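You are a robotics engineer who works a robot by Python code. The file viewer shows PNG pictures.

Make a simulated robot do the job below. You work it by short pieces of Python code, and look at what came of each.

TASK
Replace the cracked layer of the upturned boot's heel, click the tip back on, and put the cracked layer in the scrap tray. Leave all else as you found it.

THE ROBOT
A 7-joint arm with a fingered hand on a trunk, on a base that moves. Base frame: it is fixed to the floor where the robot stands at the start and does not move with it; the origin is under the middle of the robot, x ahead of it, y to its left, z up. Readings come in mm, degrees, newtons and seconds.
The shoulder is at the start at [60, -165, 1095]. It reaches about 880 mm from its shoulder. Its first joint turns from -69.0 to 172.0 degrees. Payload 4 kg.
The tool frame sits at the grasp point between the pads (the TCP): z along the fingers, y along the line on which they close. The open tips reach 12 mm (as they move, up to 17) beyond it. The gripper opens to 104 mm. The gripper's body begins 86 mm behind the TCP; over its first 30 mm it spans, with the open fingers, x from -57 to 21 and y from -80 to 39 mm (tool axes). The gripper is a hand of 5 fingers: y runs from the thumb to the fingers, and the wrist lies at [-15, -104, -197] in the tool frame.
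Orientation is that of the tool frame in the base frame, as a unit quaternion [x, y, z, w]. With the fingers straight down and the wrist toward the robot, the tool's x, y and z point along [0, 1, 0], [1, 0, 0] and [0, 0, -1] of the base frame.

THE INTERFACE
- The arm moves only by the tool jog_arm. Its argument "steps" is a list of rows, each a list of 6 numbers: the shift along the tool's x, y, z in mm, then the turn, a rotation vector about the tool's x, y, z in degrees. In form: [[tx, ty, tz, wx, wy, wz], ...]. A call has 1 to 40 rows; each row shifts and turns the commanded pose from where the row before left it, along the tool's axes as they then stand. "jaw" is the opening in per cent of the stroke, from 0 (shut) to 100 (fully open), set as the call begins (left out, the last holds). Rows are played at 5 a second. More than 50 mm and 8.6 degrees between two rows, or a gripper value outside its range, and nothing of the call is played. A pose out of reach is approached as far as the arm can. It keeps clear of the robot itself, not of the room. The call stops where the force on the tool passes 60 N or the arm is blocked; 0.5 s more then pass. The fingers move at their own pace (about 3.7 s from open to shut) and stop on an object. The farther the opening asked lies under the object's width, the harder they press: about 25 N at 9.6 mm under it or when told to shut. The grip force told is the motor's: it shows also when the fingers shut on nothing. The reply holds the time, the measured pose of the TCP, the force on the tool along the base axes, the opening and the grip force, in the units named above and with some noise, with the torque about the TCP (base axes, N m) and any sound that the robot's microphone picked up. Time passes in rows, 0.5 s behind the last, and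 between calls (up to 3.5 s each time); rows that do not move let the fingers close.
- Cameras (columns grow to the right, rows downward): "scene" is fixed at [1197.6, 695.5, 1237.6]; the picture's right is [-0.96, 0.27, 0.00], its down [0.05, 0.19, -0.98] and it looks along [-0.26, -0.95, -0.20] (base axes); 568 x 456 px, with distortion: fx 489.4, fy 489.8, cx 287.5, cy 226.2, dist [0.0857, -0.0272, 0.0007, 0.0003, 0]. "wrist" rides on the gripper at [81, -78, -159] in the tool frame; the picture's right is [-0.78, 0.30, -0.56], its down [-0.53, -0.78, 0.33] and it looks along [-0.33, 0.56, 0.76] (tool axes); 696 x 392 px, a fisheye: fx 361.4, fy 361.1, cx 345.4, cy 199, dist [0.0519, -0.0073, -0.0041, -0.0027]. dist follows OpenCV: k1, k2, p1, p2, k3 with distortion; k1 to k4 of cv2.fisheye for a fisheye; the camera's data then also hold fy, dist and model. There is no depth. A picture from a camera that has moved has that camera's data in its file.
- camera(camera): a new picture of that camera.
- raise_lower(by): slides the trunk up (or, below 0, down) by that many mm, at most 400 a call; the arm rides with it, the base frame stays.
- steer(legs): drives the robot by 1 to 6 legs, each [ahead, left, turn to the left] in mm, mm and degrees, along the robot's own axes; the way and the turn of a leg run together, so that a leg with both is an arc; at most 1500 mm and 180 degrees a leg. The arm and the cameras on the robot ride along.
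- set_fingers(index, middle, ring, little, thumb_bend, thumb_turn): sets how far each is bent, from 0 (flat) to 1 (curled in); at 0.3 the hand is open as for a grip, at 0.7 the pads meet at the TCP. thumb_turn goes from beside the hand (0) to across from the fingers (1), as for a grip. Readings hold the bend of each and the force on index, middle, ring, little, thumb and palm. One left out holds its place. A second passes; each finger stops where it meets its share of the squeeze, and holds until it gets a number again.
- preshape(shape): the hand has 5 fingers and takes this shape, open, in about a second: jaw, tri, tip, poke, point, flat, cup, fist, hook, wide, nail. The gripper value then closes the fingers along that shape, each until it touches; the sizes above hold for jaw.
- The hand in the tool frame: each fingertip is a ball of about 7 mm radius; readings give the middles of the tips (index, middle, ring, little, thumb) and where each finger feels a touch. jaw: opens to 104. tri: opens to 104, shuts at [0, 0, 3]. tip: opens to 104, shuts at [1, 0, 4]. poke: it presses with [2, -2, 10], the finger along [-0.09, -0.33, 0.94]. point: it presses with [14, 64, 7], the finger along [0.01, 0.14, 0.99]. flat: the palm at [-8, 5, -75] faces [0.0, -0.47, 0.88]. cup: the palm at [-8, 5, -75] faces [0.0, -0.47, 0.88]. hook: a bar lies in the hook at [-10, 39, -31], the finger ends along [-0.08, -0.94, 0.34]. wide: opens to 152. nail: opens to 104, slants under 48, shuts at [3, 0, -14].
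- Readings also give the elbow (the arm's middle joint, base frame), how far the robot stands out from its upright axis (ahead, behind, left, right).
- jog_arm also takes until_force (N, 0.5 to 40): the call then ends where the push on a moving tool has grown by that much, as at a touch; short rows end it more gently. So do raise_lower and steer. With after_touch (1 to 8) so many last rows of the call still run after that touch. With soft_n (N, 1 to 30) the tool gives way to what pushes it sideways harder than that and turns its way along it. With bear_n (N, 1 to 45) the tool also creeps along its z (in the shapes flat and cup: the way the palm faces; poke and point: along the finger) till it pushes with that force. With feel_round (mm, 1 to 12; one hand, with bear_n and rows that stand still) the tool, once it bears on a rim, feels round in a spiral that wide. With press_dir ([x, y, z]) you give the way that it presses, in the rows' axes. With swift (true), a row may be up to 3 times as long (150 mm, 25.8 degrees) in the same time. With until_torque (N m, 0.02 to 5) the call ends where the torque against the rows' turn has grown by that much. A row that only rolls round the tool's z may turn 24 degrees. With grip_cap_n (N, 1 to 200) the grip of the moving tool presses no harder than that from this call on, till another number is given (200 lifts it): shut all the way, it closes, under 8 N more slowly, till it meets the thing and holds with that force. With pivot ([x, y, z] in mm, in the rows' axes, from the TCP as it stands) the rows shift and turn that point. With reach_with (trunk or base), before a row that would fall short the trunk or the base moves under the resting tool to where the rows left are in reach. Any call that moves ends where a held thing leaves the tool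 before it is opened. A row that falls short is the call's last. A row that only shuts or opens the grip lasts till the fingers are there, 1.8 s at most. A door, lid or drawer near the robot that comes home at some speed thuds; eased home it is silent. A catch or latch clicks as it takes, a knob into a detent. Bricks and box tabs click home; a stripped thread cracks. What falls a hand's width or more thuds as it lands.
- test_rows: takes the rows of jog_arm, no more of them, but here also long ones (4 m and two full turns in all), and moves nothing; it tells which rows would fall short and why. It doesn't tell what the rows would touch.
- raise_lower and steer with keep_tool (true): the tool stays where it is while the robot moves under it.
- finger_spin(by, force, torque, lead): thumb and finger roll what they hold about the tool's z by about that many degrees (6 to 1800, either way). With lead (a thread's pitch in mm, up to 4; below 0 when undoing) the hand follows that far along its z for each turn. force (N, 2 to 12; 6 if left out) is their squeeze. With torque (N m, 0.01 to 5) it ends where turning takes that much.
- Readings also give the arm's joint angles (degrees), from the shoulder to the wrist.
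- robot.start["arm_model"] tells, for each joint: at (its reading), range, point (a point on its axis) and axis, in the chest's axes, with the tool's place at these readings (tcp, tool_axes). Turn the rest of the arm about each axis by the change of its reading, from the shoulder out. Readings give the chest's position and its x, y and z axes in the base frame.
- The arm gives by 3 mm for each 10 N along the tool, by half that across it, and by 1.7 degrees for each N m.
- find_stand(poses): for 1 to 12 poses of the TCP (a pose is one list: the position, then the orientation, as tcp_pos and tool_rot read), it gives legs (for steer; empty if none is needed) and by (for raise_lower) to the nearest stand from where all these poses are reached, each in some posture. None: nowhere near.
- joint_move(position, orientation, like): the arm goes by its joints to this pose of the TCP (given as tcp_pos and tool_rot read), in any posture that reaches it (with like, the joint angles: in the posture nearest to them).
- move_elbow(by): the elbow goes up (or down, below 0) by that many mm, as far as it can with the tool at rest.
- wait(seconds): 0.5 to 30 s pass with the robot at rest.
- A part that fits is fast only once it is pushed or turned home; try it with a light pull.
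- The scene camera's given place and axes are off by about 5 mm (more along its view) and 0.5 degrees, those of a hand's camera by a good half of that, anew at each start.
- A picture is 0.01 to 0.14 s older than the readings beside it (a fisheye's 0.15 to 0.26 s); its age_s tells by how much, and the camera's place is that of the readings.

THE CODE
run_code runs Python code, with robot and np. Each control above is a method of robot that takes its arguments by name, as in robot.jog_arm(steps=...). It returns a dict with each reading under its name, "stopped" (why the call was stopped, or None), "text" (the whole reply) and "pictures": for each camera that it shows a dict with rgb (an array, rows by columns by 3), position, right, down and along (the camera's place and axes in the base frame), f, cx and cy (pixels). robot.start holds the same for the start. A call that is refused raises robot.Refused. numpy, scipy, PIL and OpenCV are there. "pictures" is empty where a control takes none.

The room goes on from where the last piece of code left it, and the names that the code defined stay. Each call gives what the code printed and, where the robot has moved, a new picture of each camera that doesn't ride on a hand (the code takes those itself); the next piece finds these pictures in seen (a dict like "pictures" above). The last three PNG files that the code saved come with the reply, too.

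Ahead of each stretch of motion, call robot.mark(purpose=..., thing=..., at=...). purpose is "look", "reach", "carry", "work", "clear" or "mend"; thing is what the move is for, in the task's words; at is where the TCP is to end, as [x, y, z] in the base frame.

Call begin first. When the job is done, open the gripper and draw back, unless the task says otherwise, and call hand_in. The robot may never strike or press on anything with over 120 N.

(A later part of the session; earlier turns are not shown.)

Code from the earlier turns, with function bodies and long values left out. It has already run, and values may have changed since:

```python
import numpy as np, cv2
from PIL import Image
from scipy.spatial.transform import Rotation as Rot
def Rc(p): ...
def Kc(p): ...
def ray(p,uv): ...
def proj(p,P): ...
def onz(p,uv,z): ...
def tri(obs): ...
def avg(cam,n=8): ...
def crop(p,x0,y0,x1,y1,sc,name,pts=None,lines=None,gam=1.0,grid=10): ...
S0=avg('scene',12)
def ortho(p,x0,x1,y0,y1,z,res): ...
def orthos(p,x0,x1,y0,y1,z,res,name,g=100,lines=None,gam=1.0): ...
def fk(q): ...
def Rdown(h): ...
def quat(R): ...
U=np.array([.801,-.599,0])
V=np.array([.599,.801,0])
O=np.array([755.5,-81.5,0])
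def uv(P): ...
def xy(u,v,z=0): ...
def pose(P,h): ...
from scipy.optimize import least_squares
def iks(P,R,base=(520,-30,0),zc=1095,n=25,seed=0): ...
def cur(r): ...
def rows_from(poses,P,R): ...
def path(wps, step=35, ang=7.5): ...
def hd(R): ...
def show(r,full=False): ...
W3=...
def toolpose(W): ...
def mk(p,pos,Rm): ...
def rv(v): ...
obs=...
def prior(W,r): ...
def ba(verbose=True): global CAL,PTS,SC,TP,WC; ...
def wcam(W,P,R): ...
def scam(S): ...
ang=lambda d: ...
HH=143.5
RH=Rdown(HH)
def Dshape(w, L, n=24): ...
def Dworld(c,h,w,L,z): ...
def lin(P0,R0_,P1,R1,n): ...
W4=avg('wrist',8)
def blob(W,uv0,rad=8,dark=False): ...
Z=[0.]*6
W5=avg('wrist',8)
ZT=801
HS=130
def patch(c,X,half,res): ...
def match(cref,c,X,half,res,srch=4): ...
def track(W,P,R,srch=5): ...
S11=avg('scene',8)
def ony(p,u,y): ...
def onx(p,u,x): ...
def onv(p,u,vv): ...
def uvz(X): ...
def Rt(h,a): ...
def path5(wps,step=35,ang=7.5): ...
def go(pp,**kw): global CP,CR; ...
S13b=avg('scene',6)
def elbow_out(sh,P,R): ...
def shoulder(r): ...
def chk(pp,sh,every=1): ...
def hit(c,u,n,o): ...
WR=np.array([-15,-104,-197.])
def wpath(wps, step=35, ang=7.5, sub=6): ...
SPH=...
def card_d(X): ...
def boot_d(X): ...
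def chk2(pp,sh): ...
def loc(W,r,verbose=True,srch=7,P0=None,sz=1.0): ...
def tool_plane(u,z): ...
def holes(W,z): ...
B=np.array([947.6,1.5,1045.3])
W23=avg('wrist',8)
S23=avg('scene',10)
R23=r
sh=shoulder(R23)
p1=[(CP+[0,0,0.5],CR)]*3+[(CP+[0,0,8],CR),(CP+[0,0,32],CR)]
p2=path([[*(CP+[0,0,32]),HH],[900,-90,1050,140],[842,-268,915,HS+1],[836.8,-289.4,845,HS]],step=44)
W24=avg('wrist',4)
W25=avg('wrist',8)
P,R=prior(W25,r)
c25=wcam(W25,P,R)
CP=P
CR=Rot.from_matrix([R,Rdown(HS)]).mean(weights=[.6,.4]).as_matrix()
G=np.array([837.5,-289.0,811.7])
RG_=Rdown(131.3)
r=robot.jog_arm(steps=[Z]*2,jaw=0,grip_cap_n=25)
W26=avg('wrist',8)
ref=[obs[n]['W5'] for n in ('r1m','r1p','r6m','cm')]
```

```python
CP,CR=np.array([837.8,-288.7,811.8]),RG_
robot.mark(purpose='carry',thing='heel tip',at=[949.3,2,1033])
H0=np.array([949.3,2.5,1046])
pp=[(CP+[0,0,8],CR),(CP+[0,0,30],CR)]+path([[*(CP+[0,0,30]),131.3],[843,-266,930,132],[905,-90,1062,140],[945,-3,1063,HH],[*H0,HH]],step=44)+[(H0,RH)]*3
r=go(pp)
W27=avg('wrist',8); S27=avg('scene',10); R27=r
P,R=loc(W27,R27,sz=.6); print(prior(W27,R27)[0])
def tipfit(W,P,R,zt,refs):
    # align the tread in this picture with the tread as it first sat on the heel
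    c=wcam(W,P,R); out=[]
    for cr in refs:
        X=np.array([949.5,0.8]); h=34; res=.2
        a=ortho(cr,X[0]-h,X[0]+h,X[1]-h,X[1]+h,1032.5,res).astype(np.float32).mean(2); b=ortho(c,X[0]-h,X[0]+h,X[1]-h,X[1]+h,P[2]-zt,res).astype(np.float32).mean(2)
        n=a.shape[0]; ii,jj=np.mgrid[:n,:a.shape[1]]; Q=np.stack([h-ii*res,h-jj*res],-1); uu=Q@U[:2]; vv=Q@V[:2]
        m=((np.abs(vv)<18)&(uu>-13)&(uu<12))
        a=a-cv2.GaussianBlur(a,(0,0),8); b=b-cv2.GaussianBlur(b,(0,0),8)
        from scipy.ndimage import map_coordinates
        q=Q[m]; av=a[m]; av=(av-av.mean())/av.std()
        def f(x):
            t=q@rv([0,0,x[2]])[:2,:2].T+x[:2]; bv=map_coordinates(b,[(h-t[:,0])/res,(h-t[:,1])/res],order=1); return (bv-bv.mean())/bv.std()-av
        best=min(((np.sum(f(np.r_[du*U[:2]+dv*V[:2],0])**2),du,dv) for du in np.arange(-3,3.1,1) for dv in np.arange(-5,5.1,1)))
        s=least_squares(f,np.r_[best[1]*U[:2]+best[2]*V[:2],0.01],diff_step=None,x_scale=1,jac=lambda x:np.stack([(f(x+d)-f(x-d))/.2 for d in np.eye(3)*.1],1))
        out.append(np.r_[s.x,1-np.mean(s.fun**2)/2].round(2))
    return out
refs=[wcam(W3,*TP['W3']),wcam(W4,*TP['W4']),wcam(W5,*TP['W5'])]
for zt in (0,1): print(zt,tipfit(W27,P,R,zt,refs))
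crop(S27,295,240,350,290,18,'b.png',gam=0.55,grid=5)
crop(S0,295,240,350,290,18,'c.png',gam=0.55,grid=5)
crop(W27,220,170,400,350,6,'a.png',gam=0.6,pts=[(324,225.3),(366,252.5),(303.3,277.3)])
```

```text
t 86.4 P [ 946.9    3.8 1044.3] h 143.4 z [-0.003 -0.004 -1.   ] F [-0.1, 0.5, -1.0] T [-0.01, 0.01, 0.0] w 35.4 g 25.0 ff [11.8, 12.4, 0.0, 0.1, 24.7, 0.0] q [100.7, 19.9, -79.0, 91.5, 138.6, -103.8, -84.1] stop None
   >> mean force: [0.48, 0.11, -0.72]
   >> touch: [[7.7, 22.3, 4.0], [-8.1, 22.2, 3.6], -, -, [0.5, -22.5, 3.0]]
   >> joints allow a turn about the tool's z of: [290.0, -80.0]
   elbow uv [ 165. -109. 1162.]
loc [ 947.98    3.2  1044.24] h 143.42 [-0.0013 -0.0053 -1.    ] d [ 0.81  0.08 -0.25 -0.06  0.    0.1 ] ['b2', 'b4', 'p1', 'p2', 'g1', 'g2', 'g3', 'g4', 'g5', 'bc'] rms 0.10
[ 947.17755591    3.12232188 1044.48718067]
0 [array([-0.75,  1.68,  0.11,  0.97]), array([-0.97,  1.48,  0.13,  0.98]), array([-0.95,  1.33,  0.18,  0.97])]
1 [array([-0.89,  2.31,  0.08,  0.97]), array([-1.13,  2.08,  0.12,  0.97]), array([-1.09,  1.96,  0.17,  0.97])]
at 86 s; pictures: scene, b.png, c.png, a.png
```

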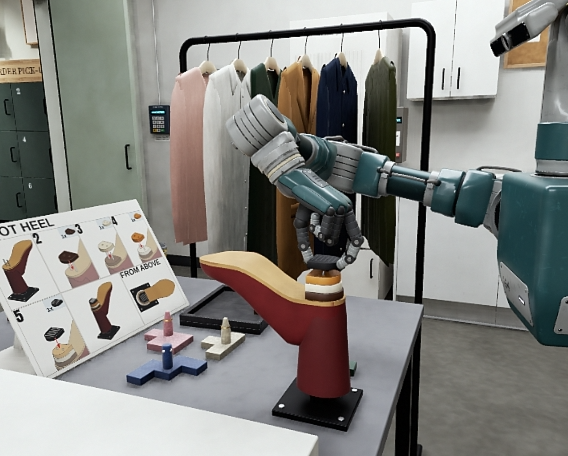

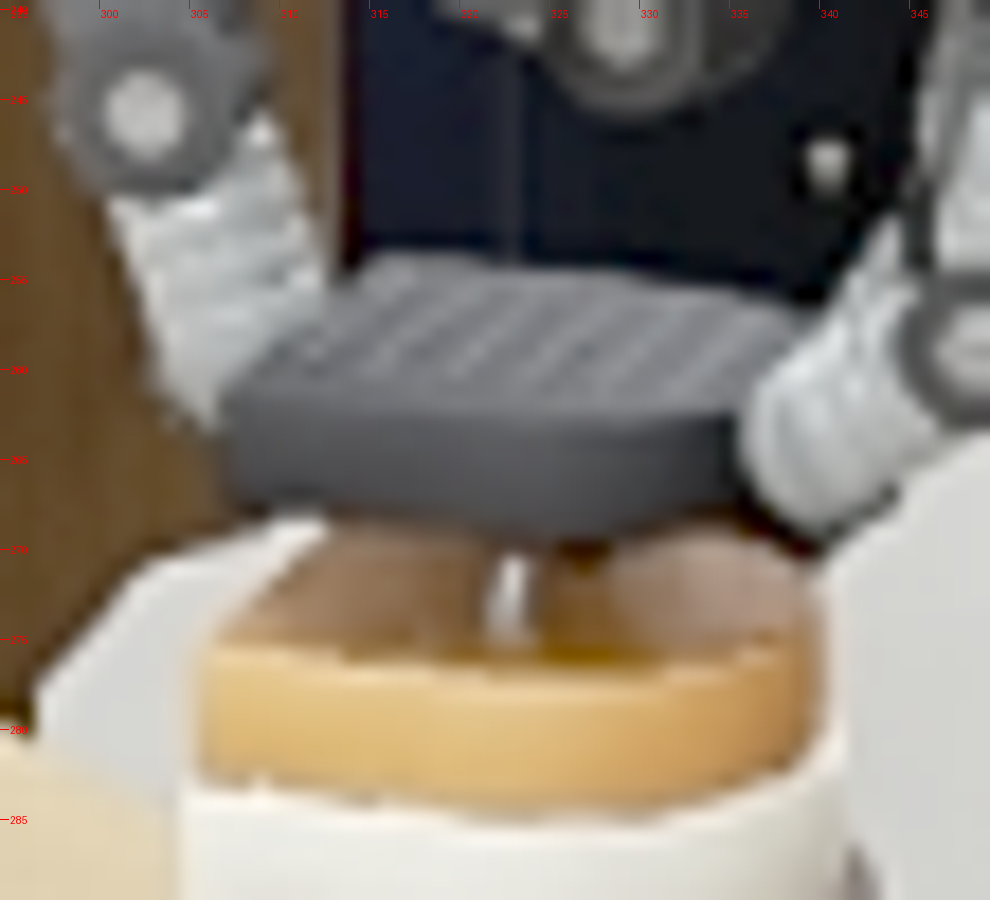

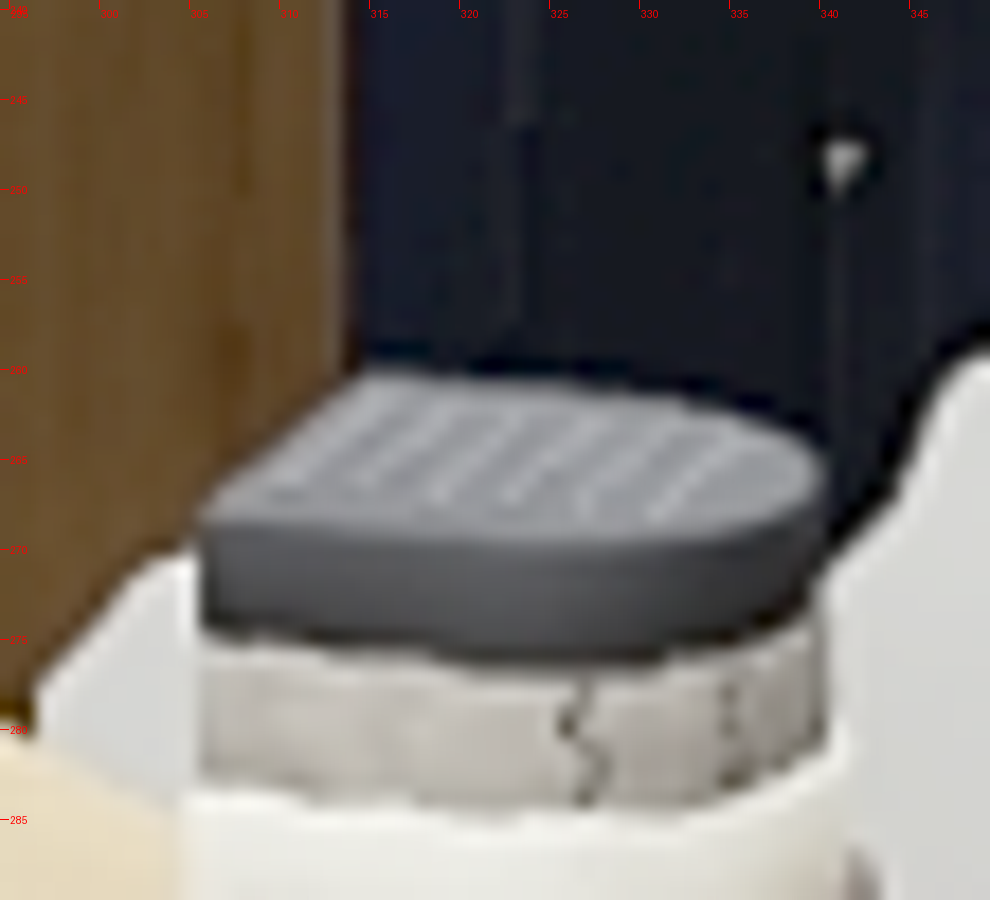

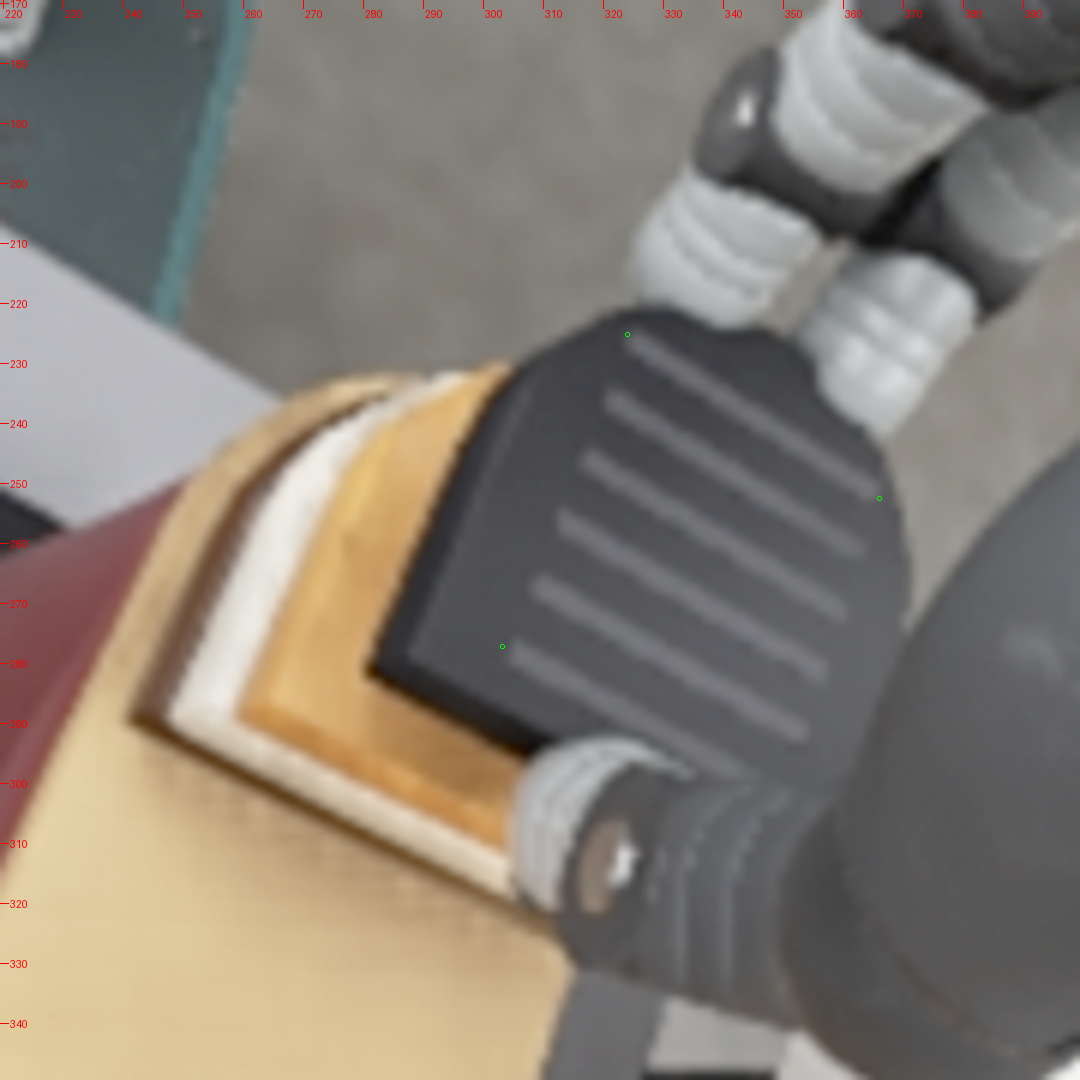

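```python
CP,CR=P.copy(),R
B=CP+[1.0,-1.8,0]; R1=Rot.from_matrix([R,RH]).mean().as_matrix()
robot.mark(purpose='work',thing='heel tip',at=(B-[0,0,11.2]).tolist())
r=go([(B-[0,0,d],R1) for d in (1,3,5,7,8.5,10,11.5,13,14.5)],until_force=6)
W28=avg('wrist',8); S28=avg('scene',10); R28=r
P,R=loc(W28,R28,sz=.6); print(tipfit(W28,P,R,.5,refs))
crop(S28,295,240,350,290,18,'b.png',gam=0.55,grid=5)
crop(W28,220,170,400,350,6,'a.png',gam=0.6)
```

```text
t 88.6 P [ 950.2    2.2 1037.1] h 143.4 z [-0.001 -0.003 -1.   ] F [-0.6, 0.6, 0.3] T [0.01, 0.0, 0.01] w 35.0 g 25.3 ff [12.5, 14.1, 0.0, 0.0, 24.3, 0.2] q [99.8, 19.9, -79.1, 91.4, 137.7, -103.8, -84.7] stop stopped in row 8: the force on the tool changed by as much as was asked; the commanded pose now lies on the row's line, as far along as the tool got
   >> touch: [[8.0, 21.5, 4.1], [-6.5, 22.5, 4.4], -, -, [0.2, -23.2, 2.9]]
   >> joints allow a turn about the tool's z of: [290.0, -80.0]
   >> stopped in row 8: the force on the tool changed by as much as was asked; the commanded pose now lies on the row's line, as far along as the tool got
   elbow uv [ 167. -109. 1156.]
loc [ 950.77    1.58 1037.21] h 143.43 [-8.0e-04 -2.7e-03 -1.0e+00] d [ 0.94  0.02 -0.18  0.03 -0.03  0.04] ['b2', 'b4', 'p1', 'p2', 'g1', 'g2', 'g3', 'g4', 'g5', 'bc'] rms 0.15
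[array([ 1.86, -0.12, -0.13,  0.97]), array([ 1.65, -0.28, -0.09,  0.96]), array([ 1.6 , -0.53, -0.11,  0.97])]
at 89 s; pictures: scene, b.png, a.png
```

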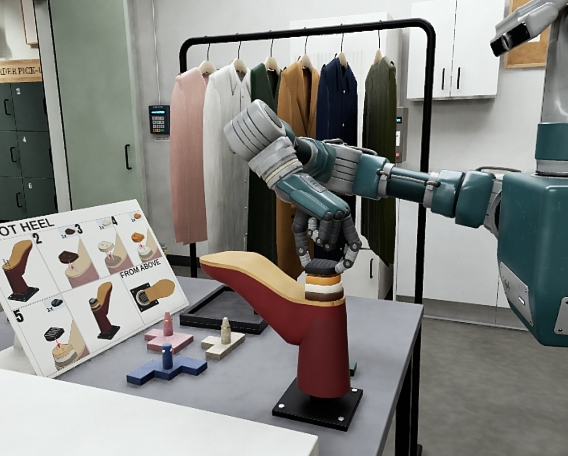

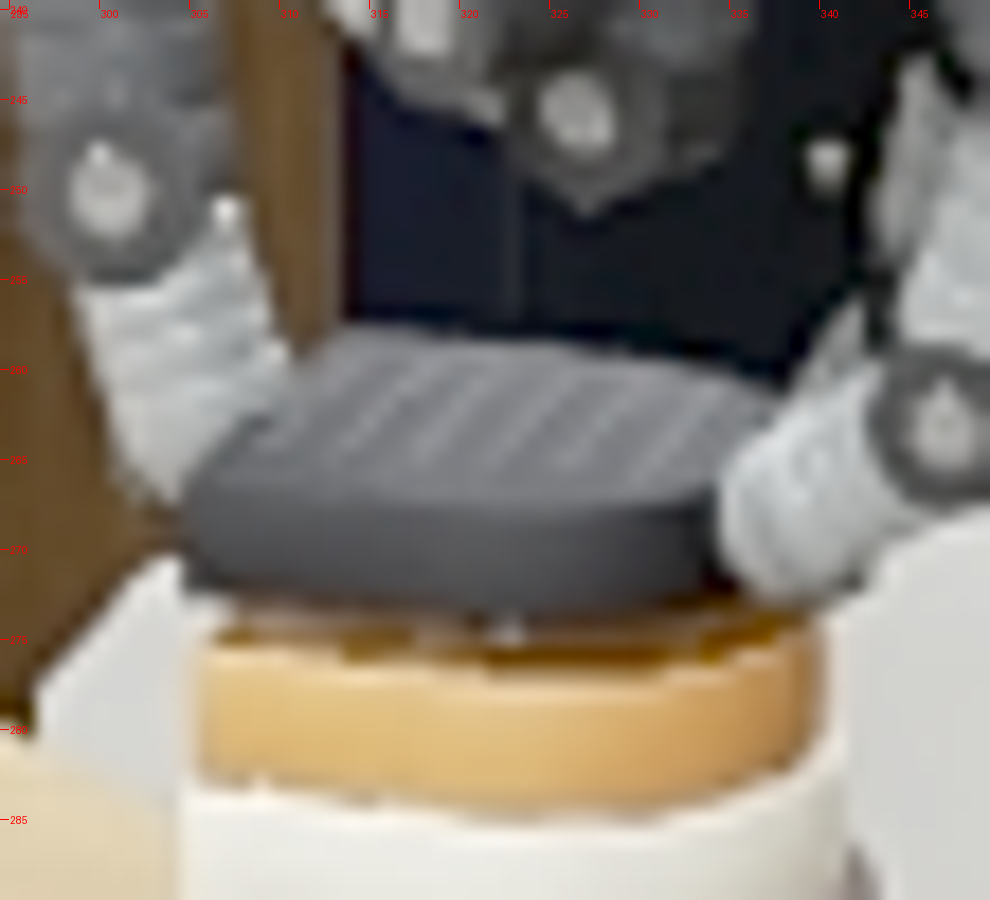

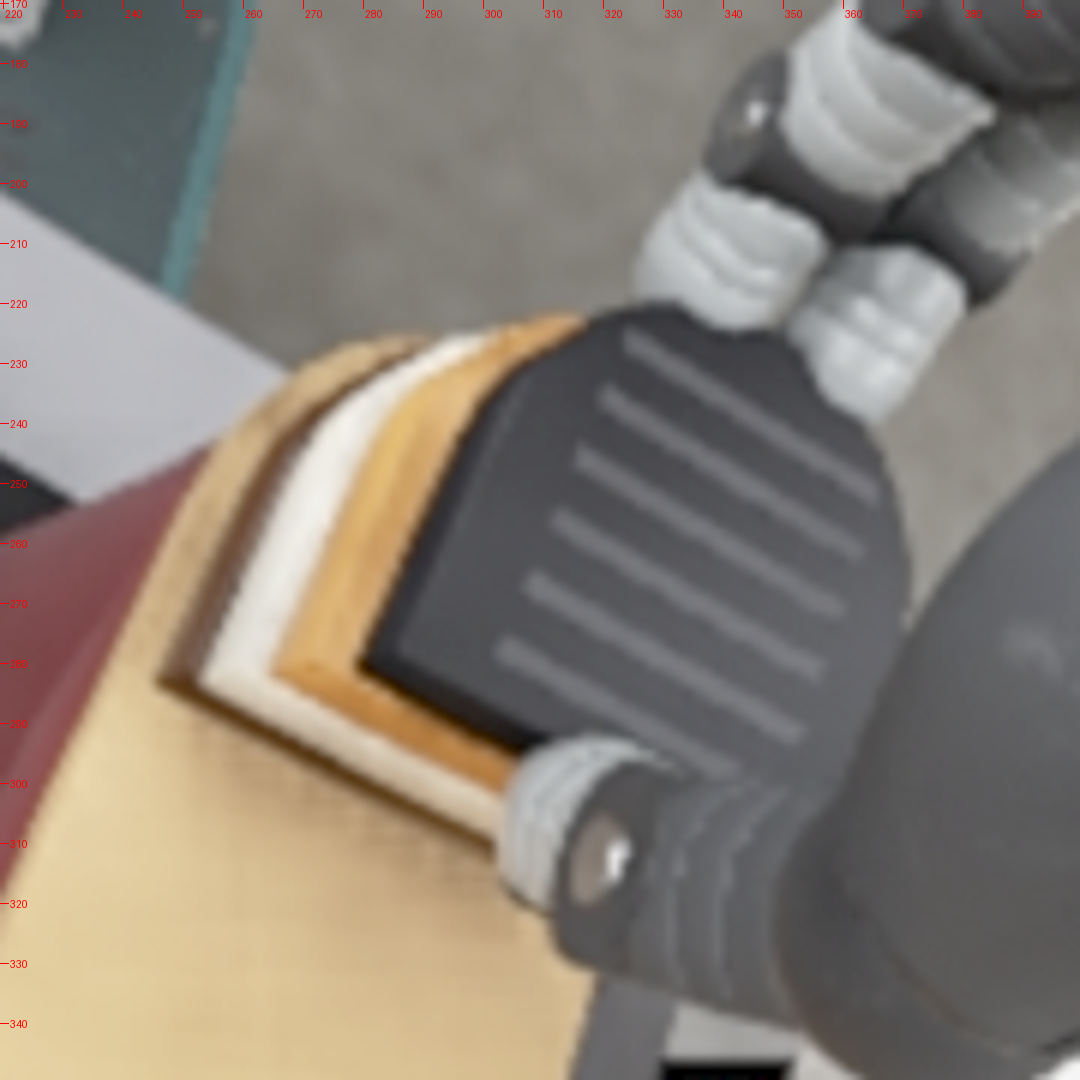

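```python
CP,CR=P.copy(),R
B=CP+[-1.7,0.3,0]
r=go([(B-[0,0,d],CR) for d in (0,0.7,2,3.5,5,6.5,8,9.5)],until_force=8)
W29=avg('wrist',8); S29=avg('scene',10); R29=r
P,R=loc(W29,R29,sz=.6); print(tipfit(W29,P,R,.5,refs))
crop(S29,295,240,350,290,18,'b.png',gam=0.55,grid=5)
crop(W29,220,170,400,350,6,'a.png',gam=0.6)
```

```text
t 90.8 P [ 947.7    2.1 1032.4] h 143.5 z [ 0.001 -0.002 -1.   ] F [0.6, 0.5, 2.8] T [0.03, 0.01, 0.06] w 35.1 g 25.2 ff [13.2, 13.2, 0.0, 0.1, 25.0, 0.0] q [99.1, 20.2, -78.9, 92.1, 137.3, -103.5, -84.6] stop stopped in row 8: the force on the tool changed by as much as was asked; the commanded pose now lies on the row's line, as far along as the tool got
   >> touch: [[7.1, 22.5, 3.7], [-6.2, 21.7, 4.0], -, -, [0.9, -22.9, 2.9]]
   >> joints allow a turn about the tool's z of: [290.0, -90.0]
   >> heard: snap
   >> stopped in row 8: the force on the tool changed by as much as was asked; the commanded pose now lies on the row's line, as far along as the tool got
   elbow uv [ 170. -110. 1154.]
loc [ 948.95    1.99 1032.53] h 143.44 [-0.0019 -0.0015 -1.    ] d [ 0.02  0.56 -0.24  0.03  0.13 -0.01] ['b2', 'b4', 'p1', 'p2', 'g1', 'g2', 'g3', 'g4', 'g5', 'bc'] rms 0.10
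[array([0.08, 0.67, 0.78, 0.98]), array([-0.15,  0.47,  0.81,  0.97]), array([-0.12,  0.32,  0.83,  0.97])]
at 91 s; pictures: scene, b.png, a.png
```

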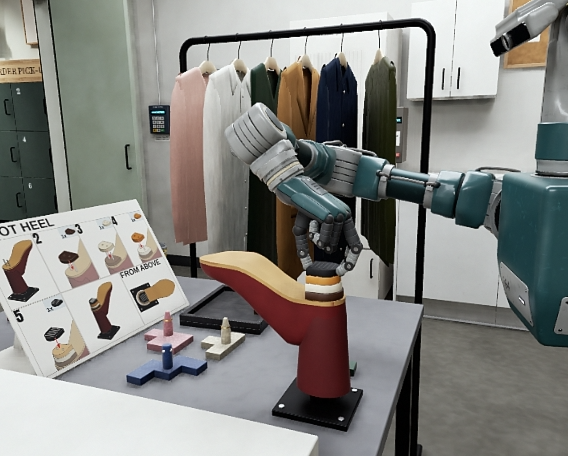

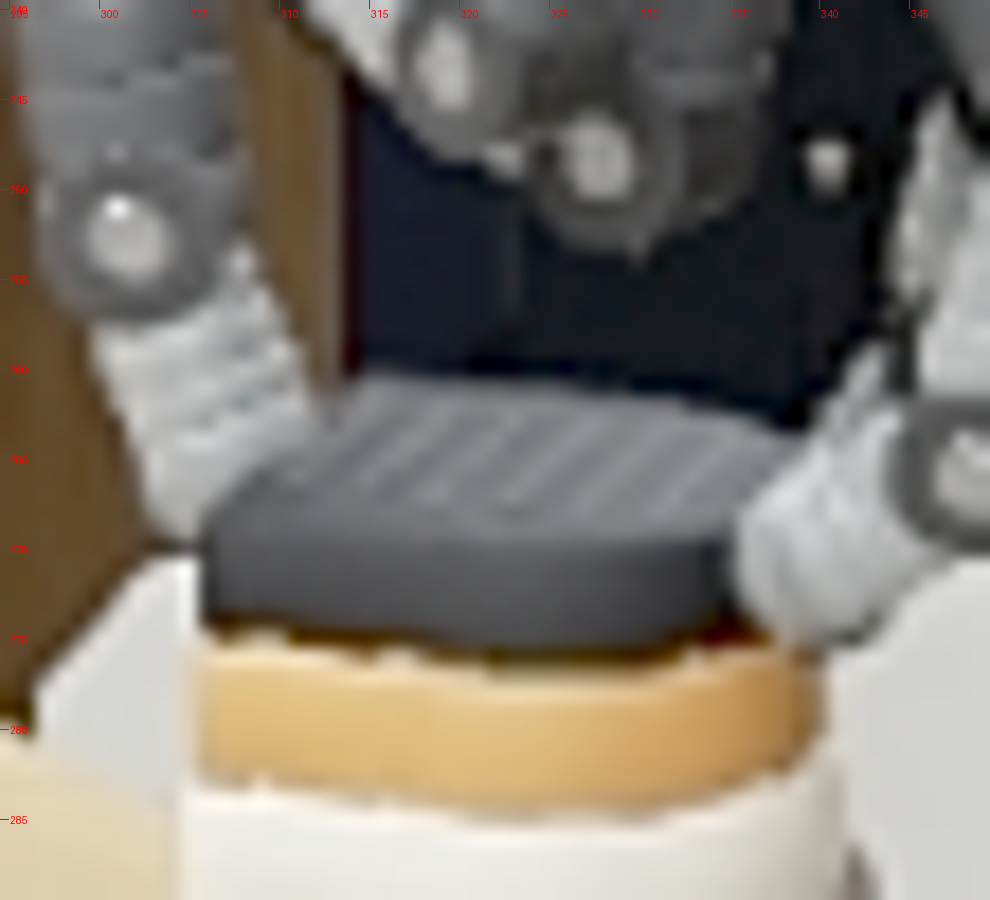

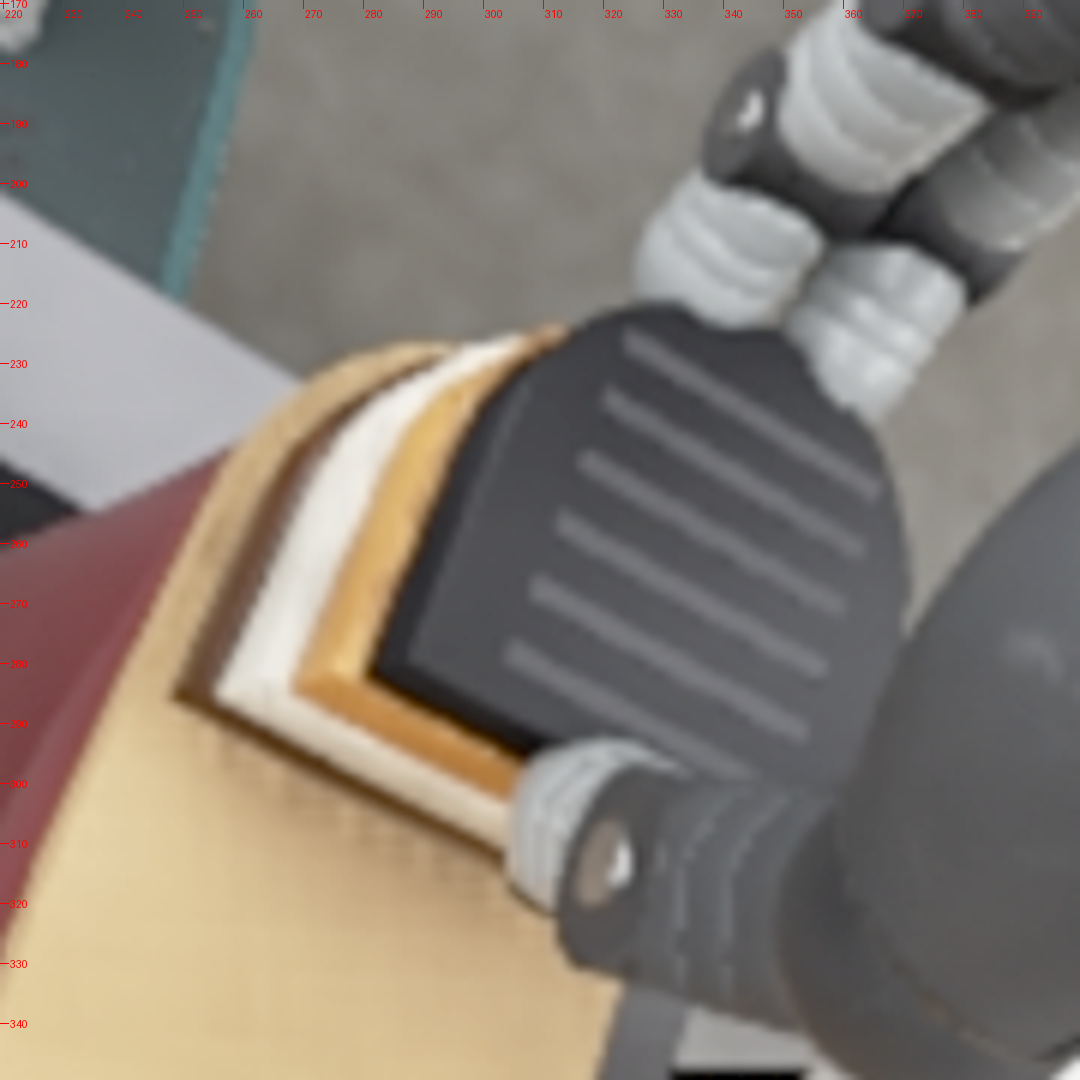

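```python
CP,CR=P.copy(),R
robot.mark(purpose='work',thing='heel tip',at=(CP+[0,0,1.7]).tolist())
r=go([(CP+[0,0,1.7],CR)]*4)
S30=avg('scene',6)
crop(S30,295,240,350,290,14,'b.png',gam=0.55,grid=5)
```

```text
t 91.6 P [ 948.8    2.2 1034.4] h 143.5 z [ 0.001 -0.002 -1.   ] F [0.6, 1.6, -2.8] T [0.01, 0.0, 0.08] w 35.1 g 25.2 ff [13.1, 13.2, 0.1, 0.1, 24.5, 0.0] q [99.1, 20.2, -78.8, 92.1, 137.3, -103.5, -84.5] stop None
   >> mean force: [-0.34, 1.13, -2.43]
   >> touch: [[7.6, 22.5, 3.9], [-6.4, 21.5, 3.9], -, -, [0.7, -22.4, 4.2]]
   >> joints allow a turn about the tool's z of: [290.0, -90.0]
   elbow uv [ 170. -110. 1154.]
at 92 s; pictures: scene, b.png
```

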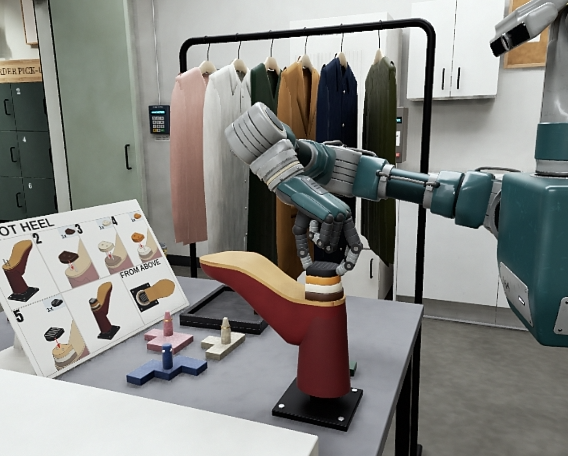

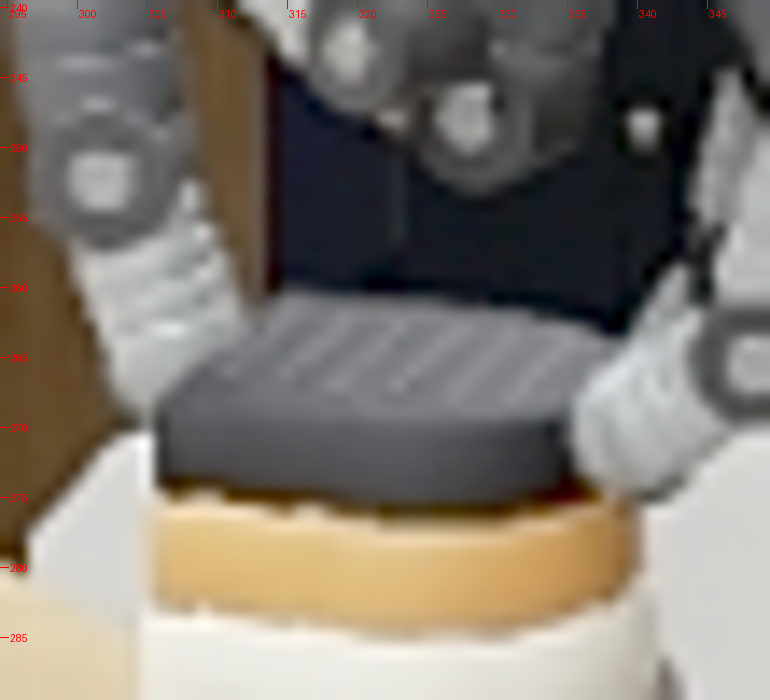

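```python
robot.mark(purpose='clear',thing='heel tip',at=(CP+[0,0,50]).tolist())
B=CP-[0,0,0.9]
r=go([(B,CR)]*4+[(B+[0,0,d],CR) for d in (6,24,51)],jaw=62)
W31=avg('wrist',6); S31=avg('scene',10); R31=r
ims=[]
for S in (S0,S31):
    crop(S,295,250,350,310,12,'/tmp/t.png',gam=.6); ims.append(np.array(Image.open('/tmp/t.png')))
Image.fromarray(np.hstack(ims)).save('a.png')
crop(W31,200,190,400,370,5,'b.png',gam=0.7)
HOOK=np.array([203.,-690])
def garm_angle(u):
    d=ray(SC,u); o=SC['position']; o2=np.array([(o-O)@U,(o-O)@V])-HOOK; d2=np.array([d@U,d@V])
    t=min(np.roots([d2@d2,2*o2@d2,o2@o2-190**2])); q=o2+t*d2; return np.degrees(np.arctan2(-q[0],q[1]))
def dot(S):
    g=S['rgb'][58:68,360:400].astype(float).sum(2); i,j=np.unravel_index(g.argmin(),g.shape); return (360+j,58+i)
print(onv(SC,(380,20),-690),[(dot(S),round(garm_angle(dot(S)),1)) for S in (S0,S11,S13b,S31)])
def garm_d(X,phi=23):
    p=np.array([(X-O)@U,(X-O)@V]); out=[]
    for hk,ph in ((HOOK,phi),(HOOK+[118,0],0),(HOOK+[240,0],0)):
        e=np.array([-np.sin(np.radians(ph)),np.cos(np.radians(ph))]); t=np.clip((p-hk)@e,-250,250); out.append(np.linalg.norm(p-hk-t*e)-10)
    out.append(np.linalg.norm(p-[54,-690])-15)
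    return min(out)
def chk3(pp,sh):
    for P,R in pp:
        C=SPH[:,:3]@R.T+P; e,L=elbow_out(sh,P,R); w=P+R@WR
        print('tcp',uvz(P),'h %d'%hd(R),'elbow',uvz(e),'L %d'%L,'hand %d'%min(garm_d(c)-s for c,s in zip(C,SPH[:,3])),'arm %d'%min(garm_d(e+(w-e)*t)-55 for t in np.linspace(0,1,6)))
def fromw(u,v,z,h): return [*(xy(u,v,z)-Rdown(h)@WR),h,0]
pp=wpath([[*CP,HH,0],fromw(150,-70,1340,60),fromw(-30,-300,1370,-15),fromw(-90,-462,1347,-67)],step=46,ang=8.3)
chk3(pp,shoulder(r)); print(len(pp),robot.test_rows(steps=rows_from(pp+[(xy(130,-465,1150),pp[-1][1])],CP,CR))['text'])
```

```text
t 95.3 P [ 950.8    2.1 1083.2] h 143.4 z [ 0.001 -0.002 -1.   ] F [-1.0, 0.1, -0.3] T [-0.05, 0.0, -0.04] w 65.1 g 0.0 ff [0.0, 0.0, 0.0, 0.0, 0.1, 0.0] q [103.6, 18.3, -76.4, 87.4, 141.5, -107.5, -82.7] stop None
   >> joints allow a turn about the tool's z of: [290.0, -70.0]
   elbow uv [ 165. -101. 1180.]
[ 205. -690. 1554.] [((np.int64(381), np.int64(67)), np.float64(12.9)), ((np.int64(369), np.int64(62)), np.float64(3.1)), ((np.int64(392), np.int64(62)), np.float64(21.5)), ((np.int64(391), np.int64(62)), np.float64(20.7))]
tcp [ 105.  171. 1091.] h 135 elbow [ 153. -131. 1198.] L 495 hand 505 arm 267
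tcp [ 105.  159. 1098.] h 127 elbow [ 147. -156. 1202.] L 484 hand 487 arm 241
tcp [ 106.  146. 1104.] h 119 elbow [ 139. -181. 1205.] L 473 hand 466 arm 215
tcp [ 108.  133. 1111.] h 111 elbow [ 129. -205. 1209.] L 462 hand 447 arm 190
tcp [ 110.  120. 1116.] h 103 elbow [ 116. -229. 1212.] L 452 hand 430 arm 166
tcp [ 112.  106. 1122.] h 94 elbow [ 102. -252. 1216.] L 442 hand 415 arm 142
tcp [ 115.   90. 1127.] h 86 elbow [  85. -274. 1219.] L 432 hand 399 arm 121
tcp [ 118.   74. 1133.] h 78 elbow [  67. -296. 1222.] L 422 hand 378 arm 103
tcp [ 120.   56. 1137.] h 70 elbow [  46. -315. 1225.] L 413 hand 353 arm 91
tcp [ 122.   38. 1142.] h 62 elbow [  22. -334. 1228.] L 404 hand 328 arm 86
tcp [ 123.   17. 1146.] h 54 elbow [  -4. -350. 1230.] L 395 hand 303 arm 89
tcp [ 121.   -6. 1150.] h 46 elbow [ -35. -366. 1233.] L 386 hand 277 arm 103
tcp [ 116.  -31. 1155.] h 38 elbow [ -71. -379. 1236.] L 377 hand 252 arm 126
tcp [ 110.  -59. 1159.] h 30 elbow [-111. -388. 1239.] L 369 hand 228 arm 147
tcp [ 101.  -89. 1163.] h 22 elbow [-155. -392. 1242.] L 363 hand 205 arm 164
tcp [  92. -121. 1167.] h 13 elbow [-200. -390. 1244.] L 361 hand 185 arm 175
tcp [  83. -155. 1169.] h 5 elbow [-243. -382. 1245.] L 361 hand 168 arm 174
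tcp [  74. -190. 1172.] h -2 elbow [-280. -370. 1246.] L 364 hand 154 arm 161
tcp [  65. -226. 1173.] h -10 elbow [-309. -357. 1247.] L 370 hand 142 arm 149
tcp [  58. -263. 1173.] h -18 elbow [-330. -346. 1246.] L 378 hand 133 arm 140
tcp [  51. -302. 1172.] h -26 elbow [-345. -337. 1245.] L 389 hand 96 arm 133
tcp [  44. -341. 1169.] h -34 elbow [-354. -331. 1243.] L 401 hand 61 arm 127
tcp [  36. -381. 1166.] h -42 elbow [-360. -328. 1240.] L 414 hand 33 arm 124
tcp [  27. -422. 1161.] h -50 elbow [-363. -328. 1237.] L 428 hand 2 arm 124
tcp [  18. -462. 1156.] h -58 elbow [-363. -330. 1234.] L 444 hand 13 arm 126
tcp [   7. -502. 1150.] h -67 elbow [-360. -334. 1230.] L 460 hand 43 arm 130
26 every row is in reach
fingertips at the last pose, as now bent (base frame): [[604.0, -565.0, 1145.0], [588.0, -572.0, 1145.0], [555.0, -536.0, 1204.0], [545.0, -539.0, 1211.0], [565.0, -495.0, 1146.0]]
at 95 s; pictures: scene, t.png, a.png, b.png
```

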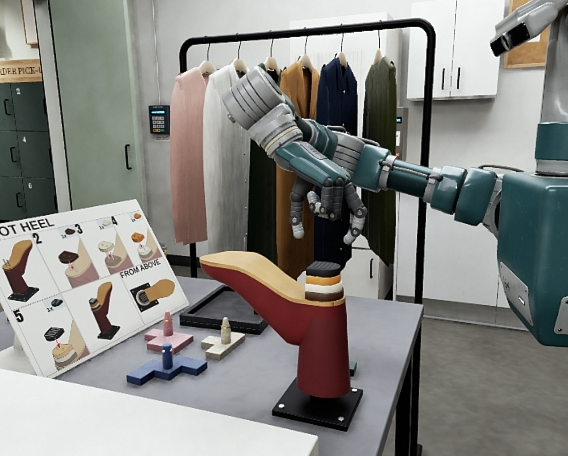

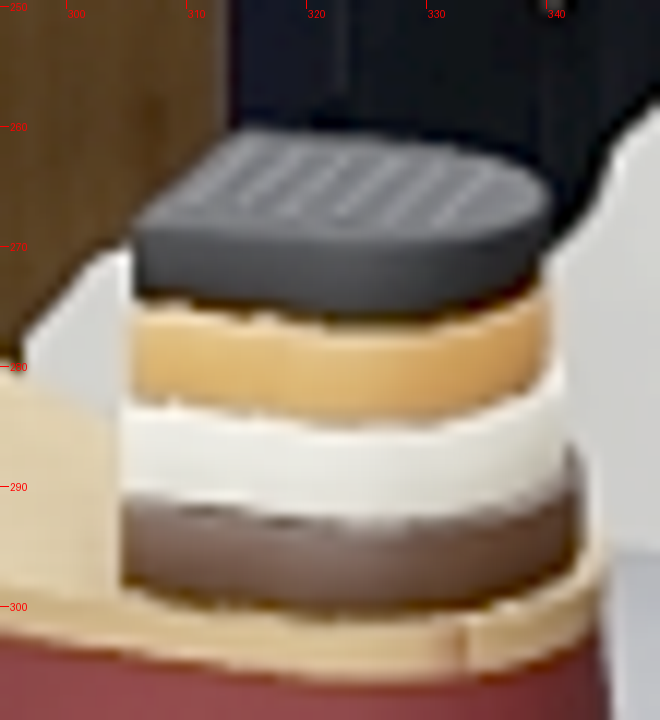

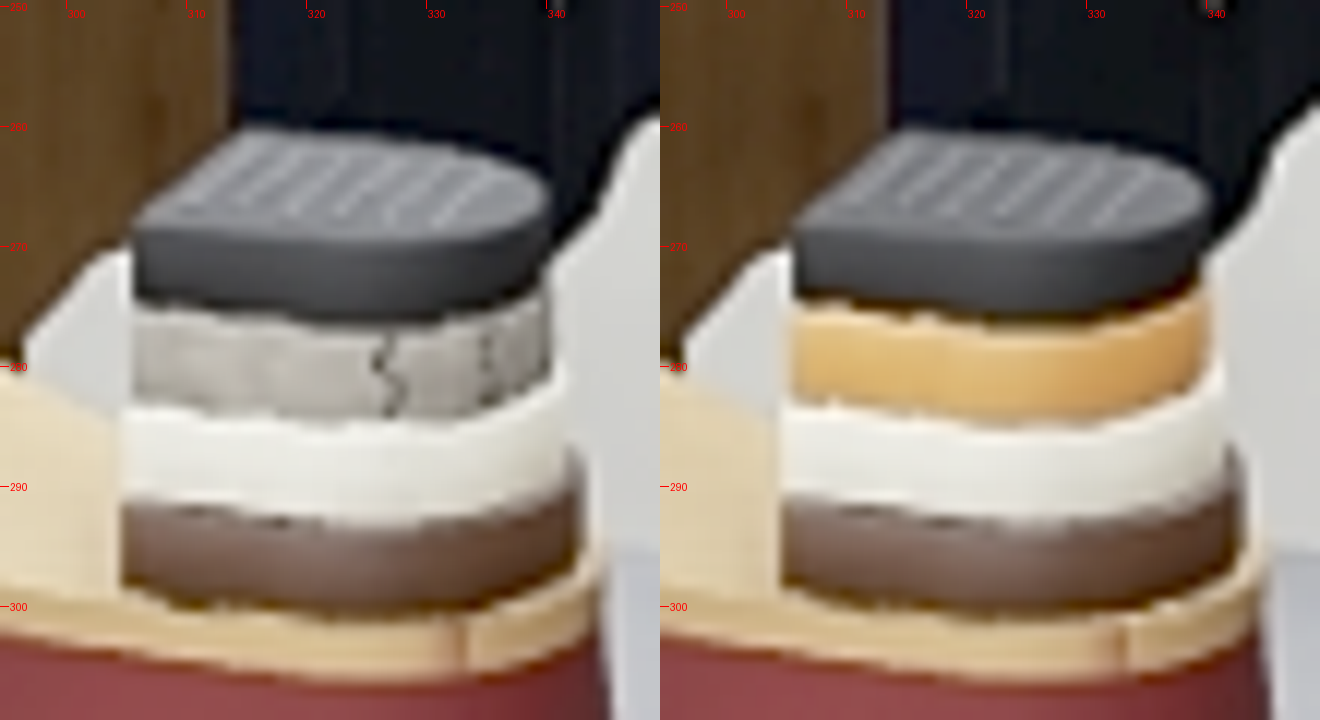

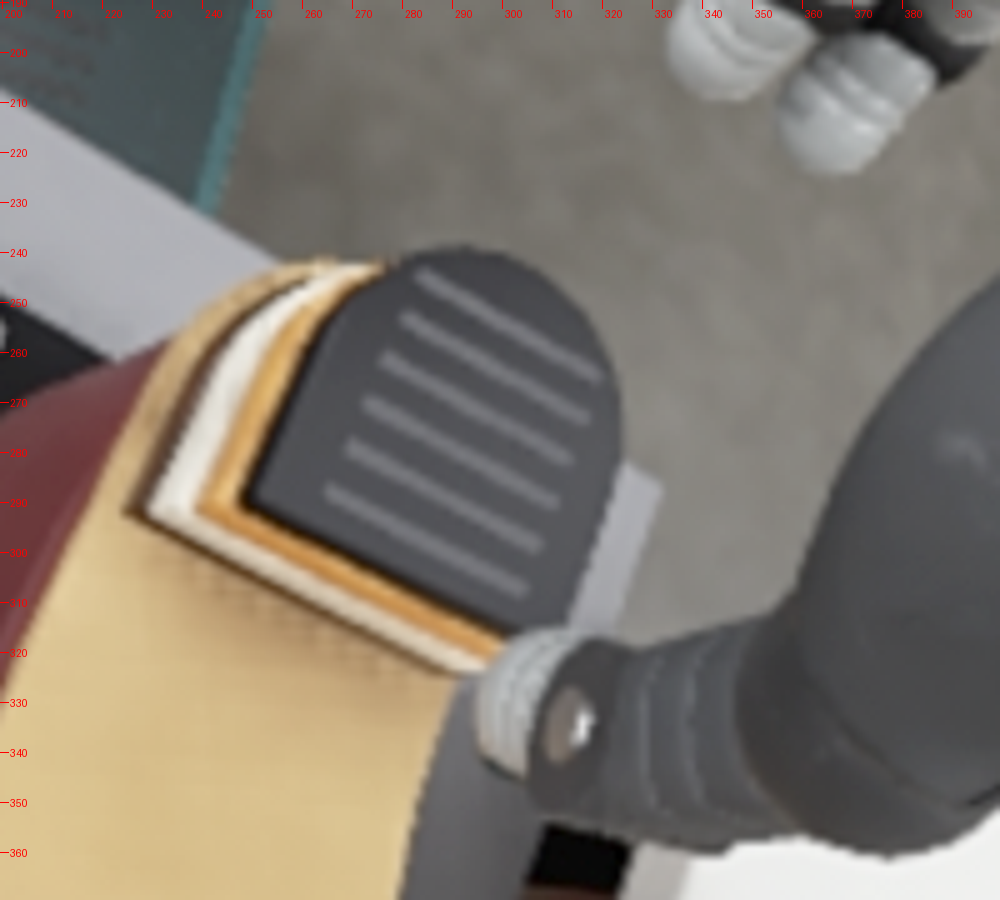

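```python
pp=wpath([[*CP,HH,0],fromw(150,-70,1345,60),fromw(-62,-305,1378,-20),fromw(-105,-465,1350,-67)],step=46,ang=8.3)
chk3(pp[12:],shoulder(r))
robot.mark(purpose='mend',thing='olive garment on the rack',at=pp[-1][0].tolist())
assert min(min(garm_d(c)-s for c,s in zip(SPH[:,:3]@R_.T+P_,SPH[:,3])) for P_,R_ in pp)>20
r=go(pp)
W32=avg('wrist',4); S32=avg('scene',6); R32=r
print(uvz(r['tcp_pos']),dot(S32),garm_angle(dot(S32)))
c32=wcam(W32,*prior(W32,r))
def gl(rad,phi): return np.array([xy(HOOK[0]-rad*np.sin(np.radians(phi)),HOOK[1]+rad*np.cos(np.radians(phi)),z) for z in np.arange(860,1300,20)])
crop(W32,0,0,696,392,2,'w.png',grid=50,lines=[proj(c32,gl(rad,20.7)) for rad in (190,220,250)])
```

```text
tcp [ 112.  -27. 1160.] h 38 elbow [ -70. -378. 1239.] L 377 hand 256 arm 128
tcp [ 103.  -54. 1165.] h 30 elbow [-112. -387. 1242.] L 368 hand 233 arm 150
tcp [  92.  -83. 1169.] h 22 elbow [-159. -391. 1245.] L 360 hand 213 arm 171
tcp [  81. -114. 1173.] h 13 elbow [-207. -388. 1248.] L 356 hand 195 arm 185
tcp [  68. -147. 1176.] h 5 elbow [-255. -377. 1249.] L 355 hand 181 arm 188
tcp [  56. -182. 1178.] h -2 elbow [-296. -361. 1251.] L 358 hand 170 arm 177
tcp [  45. -217. 1180.] h -10 elbow [-329. -343. 1251.] L 363 hand 162 arm 169
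tcp [  35. -254. 1181.] h -18 elbow [-353. -327. 1251.] L 371 hand 148 arm 163
tcp [  27. -291. 1180.] h -26 elbow [-368. -316. 1250.] L 381 hand 114 arm 158
tcp [  20. -332. 1178.] h -34 elbow [-376. -310. 1248.] L 394 hand 82 arm 153
tcp [  13. -374. 1173.] h -42 elbow [-379. -309. 1244.] L 408 hand 50 arm 148
tcp [   6. -417. 1167.] h -50 elbow [-379. -312. 1241.] L 425 hand 22 arm 145
tcp [  -0. -461. 1161.] h -58 elbow [-375. -318. 1236.] L 443 hand 29 arm 143
tcp [  -8. -505. 1153.] h -67 elbow [-369. -326. 1231.] L 462 hand 58 arm 145
t 101.6 P [ 444.5 -481.8 1151.2] h -66.9 z [ 0.003  0.007 -1.   ] F [0.4, -0.2, 0.3] T [0.0, -0.01, -0.03] w 65.0 g 0.0 ff [0.0, 0.0, 0.0, 0.1, 0.0, 0.0] q [83.6, 133.4, -41.8, 98.1, 94.8, -96.0, 10.8] stop None
   >> joints allow a turn about the tool's z of: [170.0, -100.0]
   elbow uv [-328. -381. 1133.]
[  -9. -507. 1151.] (np.int64(391), np.int64(62)) 20.676829117433872
at 102 s; pictures: scene, w.png
```

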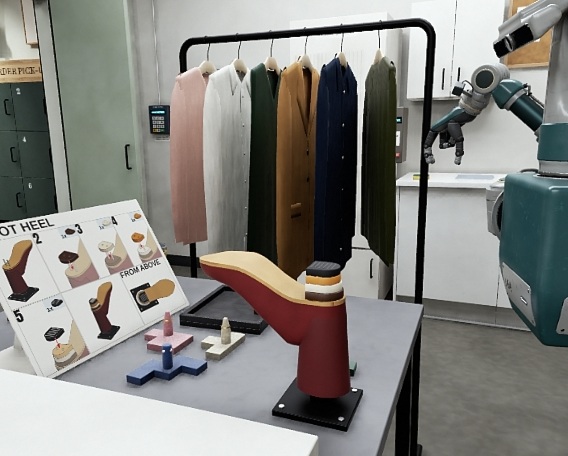

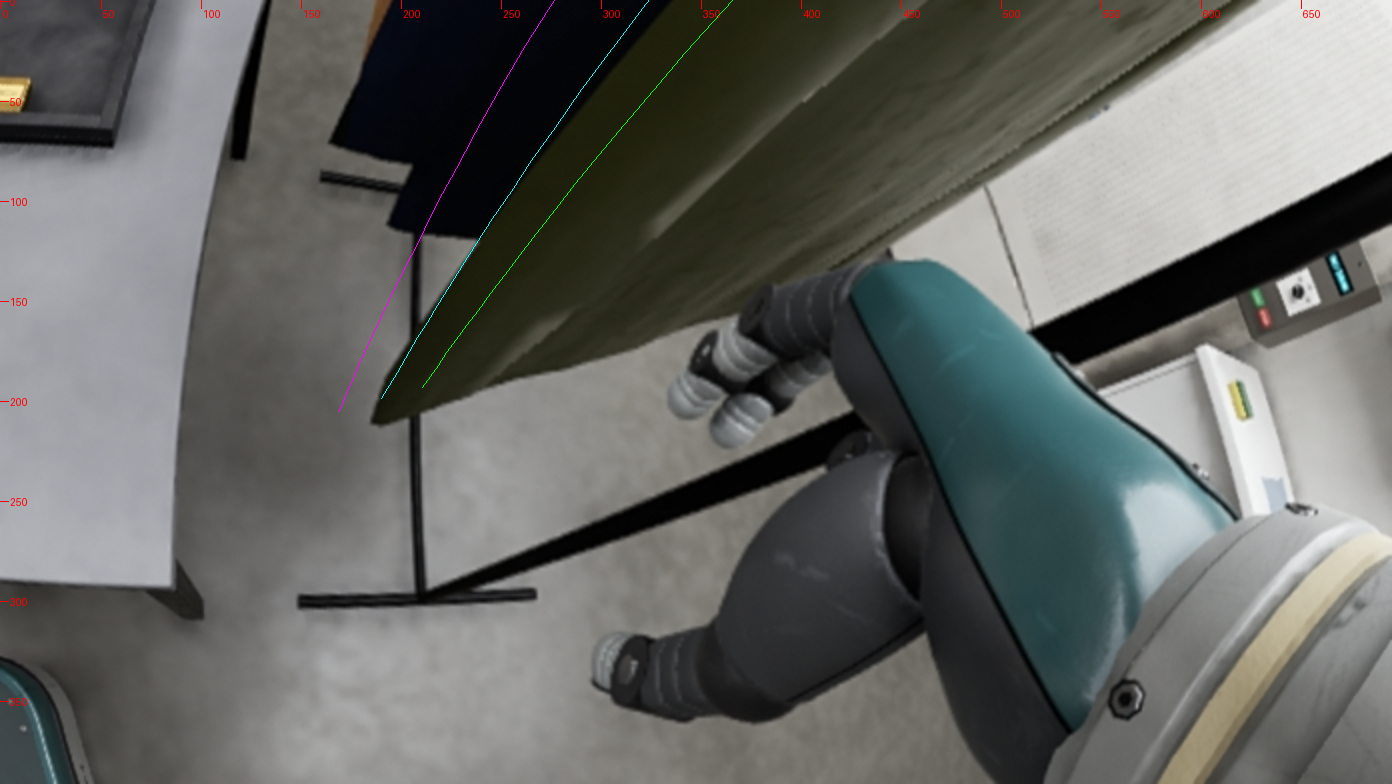

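```python
E=xy(113,-480,1153)
robot.mark(purpose='mend',thing='olive garment on the rack',at=E.tolist())
A=xy(42,-499,1153)
pp=lin(CP,CR,A,CR,3)+lin(A,CR,E,CR,14); chk3(pp[-1:],shoulder(r))
r=go(pp+[pp[-1]]*2)
W33=avg('wrist',4); S33=avg('scene',6)
c33=wcam(W33,*prior(W33,r))
crop(W33,0,0,696,392,2,'w.png',grid=50,lines=[proj(c33,gl(220,ph)) for ph in (0,5,10)])
ims=[]
for S in (S0,S33):
    crop(S,305,10,440,300,4,'/tmp/t.png',gam=.7,grid=20); ims.append(np.array(Image.open('/tmp/t.png')))
Image.fromarray(np.hstack(ims)).save('a.png')
```

```text
tcp [ 113. -480. 1153.] h -67 elbow [-275. -379. 1229.] L 476 hand -46 arm 26
t 106.2 P [ 558.  -534.5 1152.2] h -66.9 z [-0.     0.002 -1.   ] F [0.3, -0.1, -0.6] T [-0.03, 0.0, 0.01] w 65.0 g 0.0 ff [0.0, 0.1, 0.0, 0.0, 0.0, 0.1] q [71.6, 118.9, -35.9, 95.3, 88.2, -92.5, 22.4] stop None
   >> mean force: [0.16, -0.03, 0.0]
   >> joints allow a turn about the tool's z of: [150.0, -100.0]
   elbow uv [-242. -407. 1159.]
at 106 s; pictures: scene, w.png, t.png, a.png
```

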